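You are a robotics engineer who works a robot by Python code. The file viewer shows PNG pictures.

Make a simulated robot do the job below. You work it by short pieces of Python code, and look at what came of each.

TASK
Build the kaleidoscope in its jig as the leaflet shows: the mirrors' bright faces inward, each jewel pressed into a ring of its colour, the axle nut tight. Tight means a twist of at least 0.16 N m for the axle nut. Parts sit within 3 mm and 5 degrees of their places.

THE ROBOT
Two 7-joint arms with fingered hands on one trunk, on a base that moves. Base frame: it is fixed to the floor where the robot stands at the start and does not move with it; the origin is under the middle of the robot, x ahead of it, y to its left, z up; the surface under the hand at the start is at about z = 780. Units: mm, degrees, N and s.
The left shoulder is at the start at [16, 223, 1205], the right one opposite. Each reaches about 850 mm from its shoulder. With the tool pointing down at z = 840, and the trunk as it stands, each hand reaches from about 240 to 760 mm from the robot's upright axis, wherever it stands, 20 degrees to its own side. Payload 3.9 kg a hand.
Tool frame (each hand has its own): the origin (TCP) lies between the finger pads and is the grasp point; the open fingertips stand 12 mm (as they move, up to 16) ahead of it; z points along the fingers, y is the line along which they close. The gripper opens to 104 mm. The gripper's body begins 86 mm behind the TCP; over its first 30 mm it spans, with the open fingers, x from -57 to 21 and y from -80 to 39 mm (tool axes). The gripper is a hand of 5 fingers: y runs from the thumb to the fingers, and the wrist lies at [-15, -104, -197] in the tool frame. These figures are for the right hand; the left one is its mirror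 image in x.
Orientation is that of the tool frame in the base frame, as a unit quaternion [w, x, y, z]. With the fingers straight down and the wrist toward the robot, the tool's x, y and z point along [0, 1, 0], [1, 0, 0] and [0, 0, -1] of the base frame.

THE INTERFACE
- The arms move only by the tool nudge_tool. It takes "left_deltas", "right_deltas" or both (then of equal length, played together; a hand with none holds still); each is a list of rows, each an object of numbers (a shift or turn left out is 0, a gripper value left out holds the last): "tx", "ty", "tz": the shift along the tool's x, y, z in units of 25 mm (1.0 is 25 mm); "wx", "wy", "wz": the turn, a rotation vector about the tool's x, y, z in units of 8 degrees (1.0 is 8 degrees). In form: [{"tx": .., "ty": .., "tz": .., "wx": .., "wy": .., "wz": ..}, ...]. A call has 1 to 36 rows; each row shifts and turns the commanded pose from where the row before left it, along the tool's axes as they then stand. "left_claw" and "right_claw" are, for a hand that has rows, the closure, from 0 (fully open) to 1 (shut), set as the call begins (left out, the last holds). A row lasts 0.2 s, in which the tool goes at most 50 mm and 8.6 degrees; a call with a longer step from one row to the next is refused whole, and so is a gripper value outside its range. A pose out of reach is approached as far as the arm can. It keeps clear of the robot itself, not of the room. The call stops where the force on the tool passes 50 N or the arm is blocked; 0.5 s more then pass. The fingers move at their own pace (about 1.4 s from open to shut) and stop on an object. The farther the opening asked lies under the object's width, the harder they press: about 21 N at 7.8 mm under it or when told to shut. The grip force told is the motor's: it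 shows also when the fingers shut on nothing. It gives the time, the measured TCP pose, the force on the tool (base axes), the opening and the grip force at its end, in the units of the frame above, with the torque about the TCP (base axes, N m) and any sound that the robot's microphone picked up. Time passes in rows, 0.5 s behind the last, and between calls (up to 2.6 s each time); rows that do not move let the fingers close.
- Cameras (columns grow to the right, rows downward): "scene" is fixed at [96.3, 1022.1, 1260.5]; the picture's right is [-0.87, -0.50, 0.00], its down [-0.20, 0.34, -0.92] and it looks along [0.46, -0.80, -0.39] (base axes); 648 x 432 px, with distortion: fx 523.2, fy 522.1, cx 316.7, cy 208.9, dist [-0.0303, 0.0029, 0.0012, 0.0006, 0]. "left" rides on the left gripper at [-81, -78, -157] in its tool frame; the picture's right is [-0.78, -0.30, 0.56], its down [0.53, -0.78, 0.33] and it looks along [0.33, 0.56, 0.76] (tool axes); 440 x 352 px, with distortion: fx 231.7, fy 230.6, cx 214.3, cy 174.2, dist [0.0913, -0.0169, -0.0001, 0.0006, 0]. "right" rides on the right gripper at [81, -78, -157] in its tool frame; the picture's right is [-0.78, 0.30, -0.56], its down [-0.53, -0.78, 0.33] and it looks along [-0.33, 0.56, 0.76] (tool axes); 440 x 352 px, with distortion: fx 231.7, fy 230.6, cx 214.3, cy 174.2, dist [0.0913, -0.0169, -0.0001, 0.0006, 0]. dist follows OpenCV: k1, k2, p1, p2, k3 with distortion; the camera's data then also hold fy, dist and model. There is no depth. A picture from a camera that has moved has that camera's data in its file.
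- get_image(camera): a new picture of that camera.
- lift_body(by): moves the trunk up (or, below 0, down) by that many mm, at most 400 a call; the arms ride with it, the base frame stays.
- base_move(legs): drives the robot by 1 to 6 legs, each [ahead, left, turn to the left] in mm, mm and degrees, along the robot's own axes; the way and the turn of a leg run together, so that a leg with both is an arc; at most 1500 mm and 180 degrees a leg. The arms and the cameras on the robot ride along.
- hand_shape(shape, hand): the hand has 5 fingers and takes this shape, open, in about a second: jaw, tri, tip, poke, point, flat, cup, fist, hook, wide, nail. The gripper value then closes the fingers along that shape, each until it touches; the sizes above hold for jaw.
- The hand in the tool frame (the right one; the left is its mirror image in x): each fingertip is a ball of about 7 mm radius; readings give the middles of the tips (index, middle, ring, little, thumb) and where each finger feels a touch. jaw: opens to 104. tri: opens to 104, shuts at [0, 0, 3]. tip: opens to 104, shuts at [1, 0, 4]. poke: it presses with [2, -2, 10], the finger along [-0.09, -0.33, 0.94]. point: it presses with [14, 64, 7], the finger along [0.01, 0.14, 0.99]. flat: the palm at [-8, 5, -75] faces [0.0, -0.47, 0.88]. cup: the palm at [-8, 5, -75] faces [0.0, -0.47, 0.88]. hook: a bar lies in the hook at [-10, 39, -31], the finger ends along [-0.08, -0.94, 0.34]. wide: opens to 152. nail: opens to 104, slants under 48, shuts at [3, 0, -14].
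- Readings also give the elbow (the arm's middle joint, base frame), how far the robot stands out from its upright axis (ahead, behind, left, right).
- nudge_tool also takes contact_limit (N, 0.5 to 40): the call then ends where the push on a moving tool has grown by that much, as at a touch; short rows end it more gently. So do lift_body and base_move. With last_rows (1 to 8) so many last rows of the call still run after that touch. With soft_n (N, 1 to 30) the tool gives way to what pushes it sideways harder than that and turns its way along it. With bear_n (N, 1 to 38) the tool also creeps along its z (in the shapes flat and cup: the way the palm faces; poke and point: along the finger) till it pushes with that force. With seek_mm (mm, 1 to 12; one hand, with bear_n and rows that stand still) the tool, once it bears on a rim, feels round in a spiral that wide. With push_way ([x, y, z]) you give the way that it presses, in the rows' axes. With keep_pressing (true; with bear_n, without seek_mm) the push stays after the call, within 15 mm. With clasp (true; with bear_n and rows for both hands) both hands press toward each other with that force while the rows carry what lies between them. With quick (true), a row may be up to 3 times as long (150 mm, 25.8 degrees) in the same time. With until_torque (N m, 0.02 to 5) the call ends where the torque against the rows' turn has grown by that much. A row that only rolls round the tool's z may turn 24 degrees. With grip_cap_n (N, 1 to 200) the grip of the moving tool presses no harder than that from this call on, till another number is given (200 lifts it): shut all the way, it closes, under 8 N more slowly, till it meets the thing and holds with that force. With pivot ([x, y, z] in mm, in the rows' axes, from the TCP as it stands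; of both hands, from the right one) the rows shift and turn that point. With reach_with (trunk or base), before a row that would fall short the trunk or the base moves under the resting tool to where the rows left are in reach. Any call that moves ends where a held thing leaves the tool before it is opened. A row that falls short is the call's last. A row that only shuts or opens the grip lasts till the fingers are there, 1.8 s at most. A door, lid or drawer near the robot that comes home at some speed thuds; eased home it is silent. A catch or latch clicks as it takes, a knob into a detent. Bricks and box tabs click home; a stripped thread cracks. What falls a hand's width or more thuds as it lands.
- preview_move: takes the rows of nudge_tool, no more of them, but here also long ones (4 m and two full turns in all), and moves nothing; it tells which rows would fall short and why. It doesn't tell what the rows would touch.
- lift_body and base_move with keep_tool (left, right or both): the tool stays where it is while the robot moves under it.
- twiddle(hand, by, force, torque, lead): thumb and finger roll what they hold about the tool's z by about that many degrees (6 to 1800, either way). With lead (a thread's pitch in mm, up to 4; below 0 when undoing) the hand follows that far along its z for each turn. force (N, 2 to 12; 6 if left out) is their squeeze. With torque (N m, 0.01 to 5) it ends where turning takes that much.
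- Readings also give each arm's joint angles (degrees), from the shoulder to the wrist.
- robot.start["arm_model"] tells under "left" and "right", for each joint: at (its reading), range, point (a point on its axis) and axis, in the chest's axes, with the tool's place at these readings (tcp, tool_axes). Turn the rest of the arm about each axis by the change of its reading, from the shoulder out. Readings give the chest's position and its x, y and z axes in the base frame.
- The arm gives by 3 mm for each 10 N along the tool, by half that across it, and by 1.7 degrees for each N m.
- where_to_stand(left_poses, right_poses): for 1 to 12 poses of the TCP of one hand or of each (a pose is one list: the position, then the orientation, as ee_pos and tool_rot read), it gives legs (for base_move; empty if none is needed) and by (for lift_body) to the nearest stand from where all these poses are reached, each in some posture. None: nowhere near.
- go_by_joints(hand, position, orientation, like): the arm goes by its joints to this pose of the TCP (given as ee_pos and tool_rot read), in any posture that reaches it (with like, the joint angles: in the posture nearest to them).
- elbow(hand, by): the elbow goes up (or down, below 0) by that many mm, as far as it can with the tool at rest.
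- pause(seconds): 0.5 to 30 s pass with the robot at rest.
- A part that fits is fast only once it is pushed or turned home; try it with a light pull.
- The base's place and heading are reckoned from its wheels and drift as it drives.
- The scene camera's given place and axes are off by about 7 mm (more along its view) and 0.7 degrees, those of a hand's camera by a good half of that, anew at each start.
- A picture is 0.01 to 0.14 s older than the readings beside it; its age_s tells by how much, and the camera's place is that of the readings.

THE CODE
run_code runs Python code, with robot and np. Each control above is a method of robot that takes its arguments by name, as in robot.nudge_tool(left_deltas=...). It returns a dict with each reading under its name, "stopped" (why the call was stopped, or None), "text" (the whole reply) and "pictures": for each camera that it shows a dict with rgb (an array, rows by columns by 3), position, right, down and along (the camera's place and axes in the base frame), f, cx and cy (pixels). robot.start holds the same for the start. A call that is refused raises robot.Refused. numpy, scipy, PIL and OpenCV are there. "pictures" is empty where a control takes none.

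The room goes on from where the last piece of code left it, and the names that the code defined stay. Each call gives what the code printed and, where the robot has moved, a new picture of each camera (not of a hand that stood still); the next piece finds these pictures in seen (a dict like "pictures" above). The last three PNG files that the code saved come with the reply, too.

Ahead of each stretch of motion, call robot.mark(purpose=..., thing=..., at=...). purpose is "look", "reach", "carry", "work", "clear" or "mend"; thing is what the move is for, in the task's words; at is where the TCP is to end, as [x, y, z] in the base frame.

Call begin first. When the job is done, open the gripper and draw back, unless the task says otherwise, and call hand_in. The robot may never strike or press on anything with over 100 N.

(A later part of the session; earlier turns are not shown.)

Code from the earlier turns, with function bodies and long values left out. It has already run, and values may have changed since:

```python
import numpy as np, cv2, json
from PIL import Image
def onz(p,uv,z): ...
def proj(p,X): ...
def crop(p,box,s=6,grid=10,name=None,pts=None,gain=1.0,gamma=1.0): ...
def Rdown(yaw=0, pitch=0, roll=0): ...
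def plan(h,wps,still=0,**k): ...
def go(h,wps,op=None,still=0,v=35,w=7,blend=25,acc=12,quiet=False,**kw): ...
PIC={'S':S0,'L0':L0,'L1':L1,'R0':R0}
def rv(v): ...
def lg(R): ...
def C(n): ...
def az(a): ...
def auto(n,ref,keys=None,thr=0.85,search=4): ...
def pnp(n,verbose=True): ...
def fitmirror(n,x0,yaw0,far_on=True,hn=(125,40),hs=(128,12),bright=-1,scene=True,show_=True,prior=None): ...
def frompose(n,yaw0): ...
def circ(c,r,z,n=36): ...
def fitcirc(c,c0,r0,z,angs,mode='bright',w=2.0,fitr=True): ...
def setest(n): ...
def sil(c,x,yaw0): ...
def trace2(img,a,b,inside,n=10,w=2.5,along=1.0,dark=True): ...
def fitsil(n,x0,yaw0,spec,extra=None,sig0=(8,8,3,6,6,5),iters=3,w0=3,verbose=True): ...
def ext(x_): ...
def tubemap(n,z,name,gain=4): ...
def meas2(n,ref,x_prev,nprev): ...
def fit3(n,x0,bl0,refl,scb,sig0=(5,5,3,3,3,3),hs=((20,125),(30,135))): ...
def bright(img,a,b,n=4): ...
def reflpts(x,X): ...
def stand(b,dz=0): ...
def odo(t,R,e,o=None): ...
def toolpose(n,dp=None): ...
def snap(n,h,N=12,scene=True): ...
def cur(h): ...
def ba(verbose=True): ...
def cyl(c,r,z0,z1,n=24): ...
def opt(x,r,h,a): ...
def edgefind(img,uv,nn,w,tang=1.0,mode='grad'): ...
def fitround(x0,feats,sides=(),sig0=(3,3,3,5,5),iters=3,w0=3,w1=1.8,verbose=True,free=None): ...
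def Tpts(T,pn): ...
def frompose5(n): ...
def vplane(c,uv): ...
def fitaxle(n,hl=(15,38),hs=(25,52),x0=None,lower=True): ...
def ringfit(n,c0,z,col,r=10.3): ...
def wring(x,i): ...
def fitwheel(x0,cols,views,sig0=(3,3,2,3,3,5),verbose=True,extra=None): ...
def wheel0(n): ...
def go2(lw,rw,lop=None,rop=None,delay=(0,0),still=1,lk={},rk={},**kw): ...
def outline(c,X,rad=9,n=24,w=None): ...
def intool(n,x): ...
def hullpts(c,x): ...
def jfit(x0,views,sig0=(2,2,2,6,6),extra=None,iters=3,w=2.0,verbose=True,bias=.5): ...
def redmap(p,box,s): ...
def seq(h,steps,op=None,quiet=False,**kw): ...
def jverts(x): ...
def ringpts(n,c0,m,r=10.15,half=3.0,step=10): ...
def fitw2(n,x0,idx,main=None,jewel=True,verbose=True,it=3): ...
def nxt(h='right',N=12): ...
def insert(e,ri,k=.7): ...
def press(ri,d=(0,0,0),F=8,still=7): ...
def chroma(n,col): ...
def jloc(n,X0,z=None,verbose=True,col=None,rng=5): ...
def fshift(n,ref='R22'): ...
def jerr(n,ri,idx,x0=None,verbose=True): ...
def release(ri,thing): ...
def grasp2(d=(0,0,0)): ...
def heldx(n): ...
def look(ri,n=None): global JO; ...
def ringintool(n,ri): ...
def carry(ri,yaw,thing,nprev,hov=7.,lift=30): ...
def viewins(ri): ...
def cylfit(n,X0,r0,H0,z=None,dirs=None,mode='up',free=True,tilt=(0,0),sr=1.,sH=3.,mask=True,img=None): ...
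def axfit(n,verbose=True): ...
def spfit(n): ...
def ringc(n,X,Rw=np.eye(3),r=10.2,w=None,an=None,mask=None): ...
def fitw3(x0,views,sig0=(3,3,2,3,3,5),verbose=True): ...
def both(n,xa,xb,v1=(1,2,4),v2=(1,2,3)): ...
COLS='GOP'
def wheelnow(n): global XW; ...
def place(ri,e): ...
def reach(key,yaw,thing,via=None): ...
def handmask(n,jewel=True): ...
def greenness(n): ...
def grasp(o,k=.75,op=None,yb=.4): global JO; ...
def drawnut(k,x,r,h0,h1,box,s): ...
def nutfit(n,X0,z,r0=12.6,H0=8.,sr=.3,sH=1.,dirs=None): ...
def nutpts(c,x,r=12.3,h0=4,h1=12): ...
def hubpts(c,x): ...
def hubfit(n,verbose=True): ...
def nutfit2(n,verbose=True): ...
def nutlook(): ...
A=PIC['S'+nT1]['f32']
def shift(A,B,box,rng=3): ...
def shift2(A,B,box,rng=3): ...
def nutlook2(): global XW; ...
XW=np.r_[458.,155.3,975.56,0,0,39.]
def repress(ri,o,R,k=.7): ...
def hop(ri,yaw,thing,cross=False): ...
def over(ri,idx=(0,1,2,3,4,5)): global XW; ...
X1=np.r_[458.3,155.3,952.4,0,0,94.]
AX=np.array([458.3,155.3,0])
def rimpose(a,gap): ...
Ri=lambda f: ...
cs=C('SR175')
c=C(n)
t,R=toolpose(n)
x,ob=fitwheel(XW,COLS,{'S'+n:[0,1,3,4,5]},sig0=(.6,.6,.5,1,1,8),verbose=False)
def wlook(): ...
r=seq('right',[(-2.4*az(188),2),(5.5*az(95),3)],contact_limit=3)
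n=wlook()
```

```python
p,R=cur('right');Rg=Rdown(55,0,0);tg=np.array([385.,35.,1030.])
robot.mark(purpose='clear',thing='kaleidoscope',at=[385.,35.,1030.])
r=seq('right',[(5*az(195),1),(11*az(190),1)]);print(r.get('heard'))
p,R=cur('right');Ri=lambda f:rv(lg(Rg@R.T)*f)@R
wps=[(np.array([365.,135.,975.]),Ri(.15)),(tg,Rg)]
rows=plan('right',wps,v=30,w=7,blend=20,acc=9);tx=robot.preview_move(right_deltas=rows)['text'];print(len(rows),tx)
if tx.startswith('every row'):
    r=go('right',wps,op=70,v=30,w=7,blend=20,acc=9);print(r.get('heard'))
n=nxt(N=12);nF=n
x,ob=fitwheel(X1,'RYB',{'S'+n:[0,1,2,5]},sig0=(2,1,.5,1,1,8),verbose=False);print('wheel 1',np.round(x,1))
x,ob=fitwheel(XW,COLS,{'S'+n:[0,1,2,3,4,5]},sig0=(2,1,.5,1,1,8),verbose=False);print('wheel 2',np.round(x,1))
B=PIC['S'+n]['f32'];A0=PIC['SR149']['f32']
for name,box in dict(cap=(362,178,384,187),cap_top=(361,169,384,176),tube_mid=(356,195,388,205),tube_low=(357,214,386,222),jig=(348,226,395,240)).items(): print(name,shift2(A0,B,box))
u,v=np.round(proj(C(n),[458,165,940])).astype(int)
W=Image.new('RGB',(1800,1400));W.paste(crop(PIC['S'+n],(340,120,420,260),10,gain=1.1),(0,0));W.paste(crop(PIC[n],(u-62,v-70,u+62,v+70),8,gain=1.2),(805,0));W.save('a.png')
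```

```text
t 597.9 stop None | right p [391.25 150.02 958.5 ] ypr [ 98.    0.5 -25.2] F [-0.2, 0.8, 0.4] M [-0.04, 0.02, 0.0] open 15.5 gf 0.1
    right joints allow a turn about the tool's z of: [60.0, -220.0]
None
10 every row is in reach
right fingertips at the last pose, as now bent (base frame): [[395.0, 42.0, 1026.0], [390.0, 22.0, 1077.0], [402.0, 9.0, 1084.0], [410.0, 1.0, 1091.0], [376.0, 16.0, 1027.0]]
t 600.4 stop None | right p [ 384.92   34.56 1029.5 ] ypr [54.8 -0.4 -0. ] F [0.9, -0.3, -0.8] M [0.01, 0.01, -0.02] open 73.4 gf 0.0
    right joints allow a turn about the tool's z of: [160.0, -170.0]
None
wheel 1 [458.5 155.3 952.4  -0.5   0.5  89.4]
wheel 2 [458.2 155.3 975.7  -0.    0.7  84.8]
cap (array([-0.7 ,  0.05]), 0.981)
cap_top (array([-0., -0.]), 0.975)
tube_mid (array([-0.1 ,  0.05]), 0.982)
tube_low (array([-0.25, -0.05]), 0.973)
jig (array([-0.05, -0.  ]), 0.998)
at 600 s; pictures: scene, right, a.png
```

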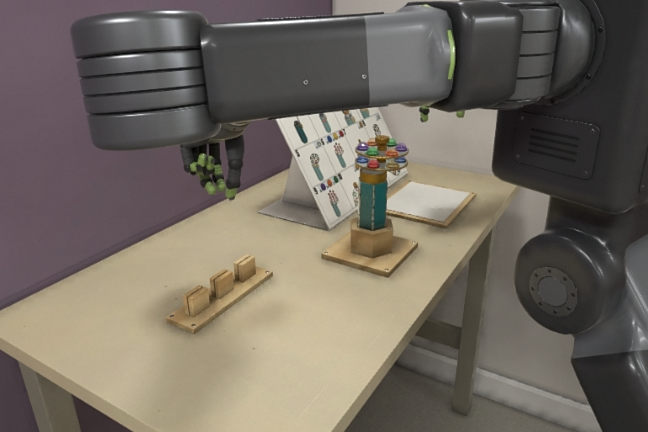

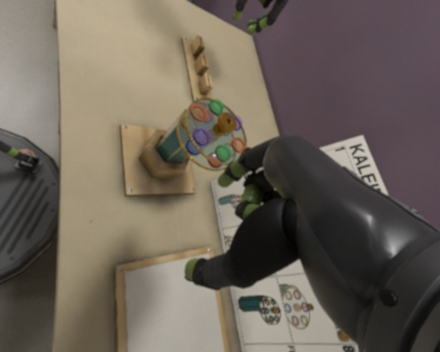

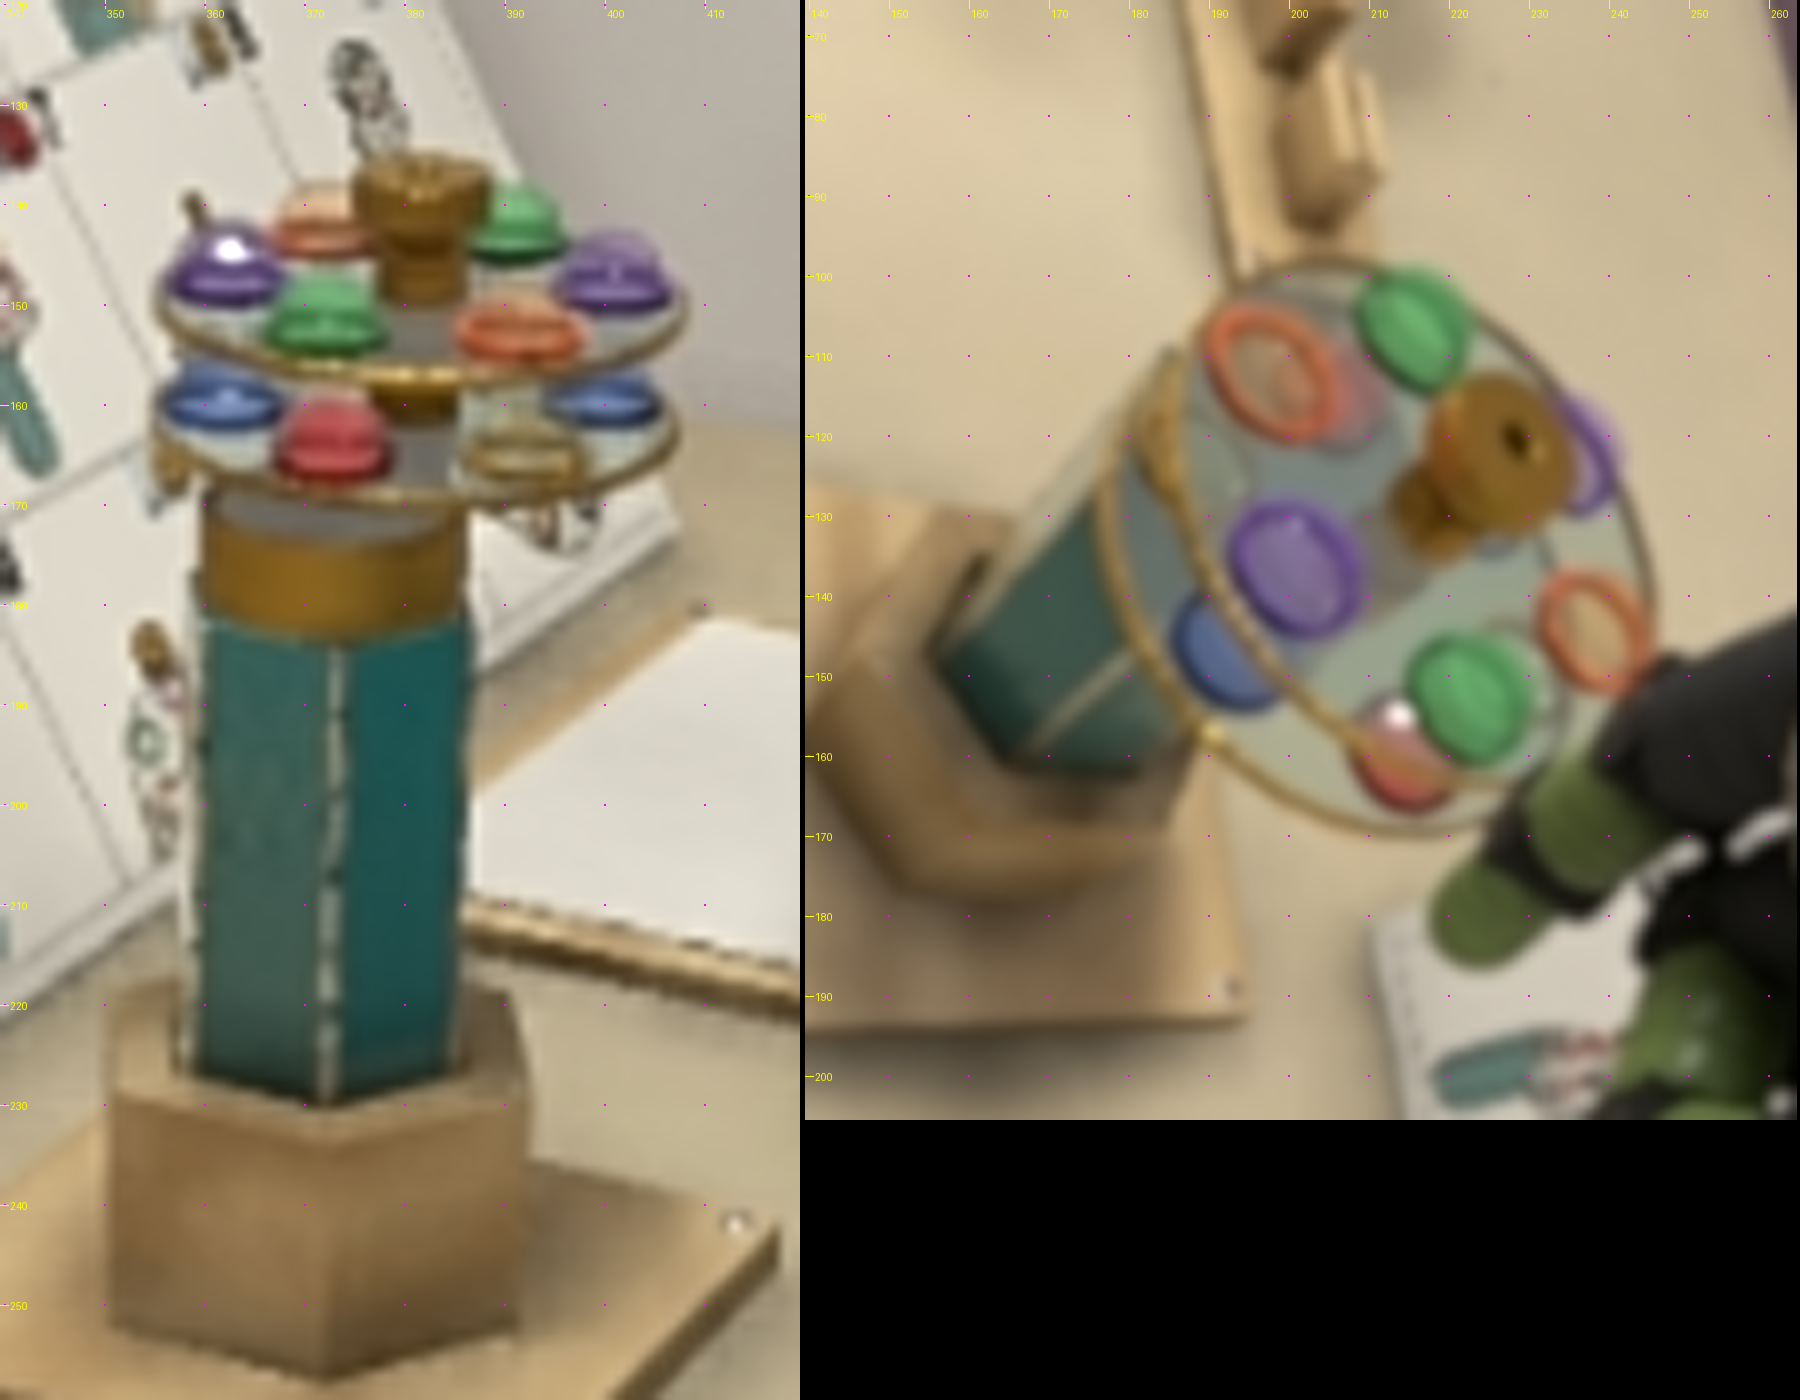

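Request:
hand_in()

```text
Handed in.
```

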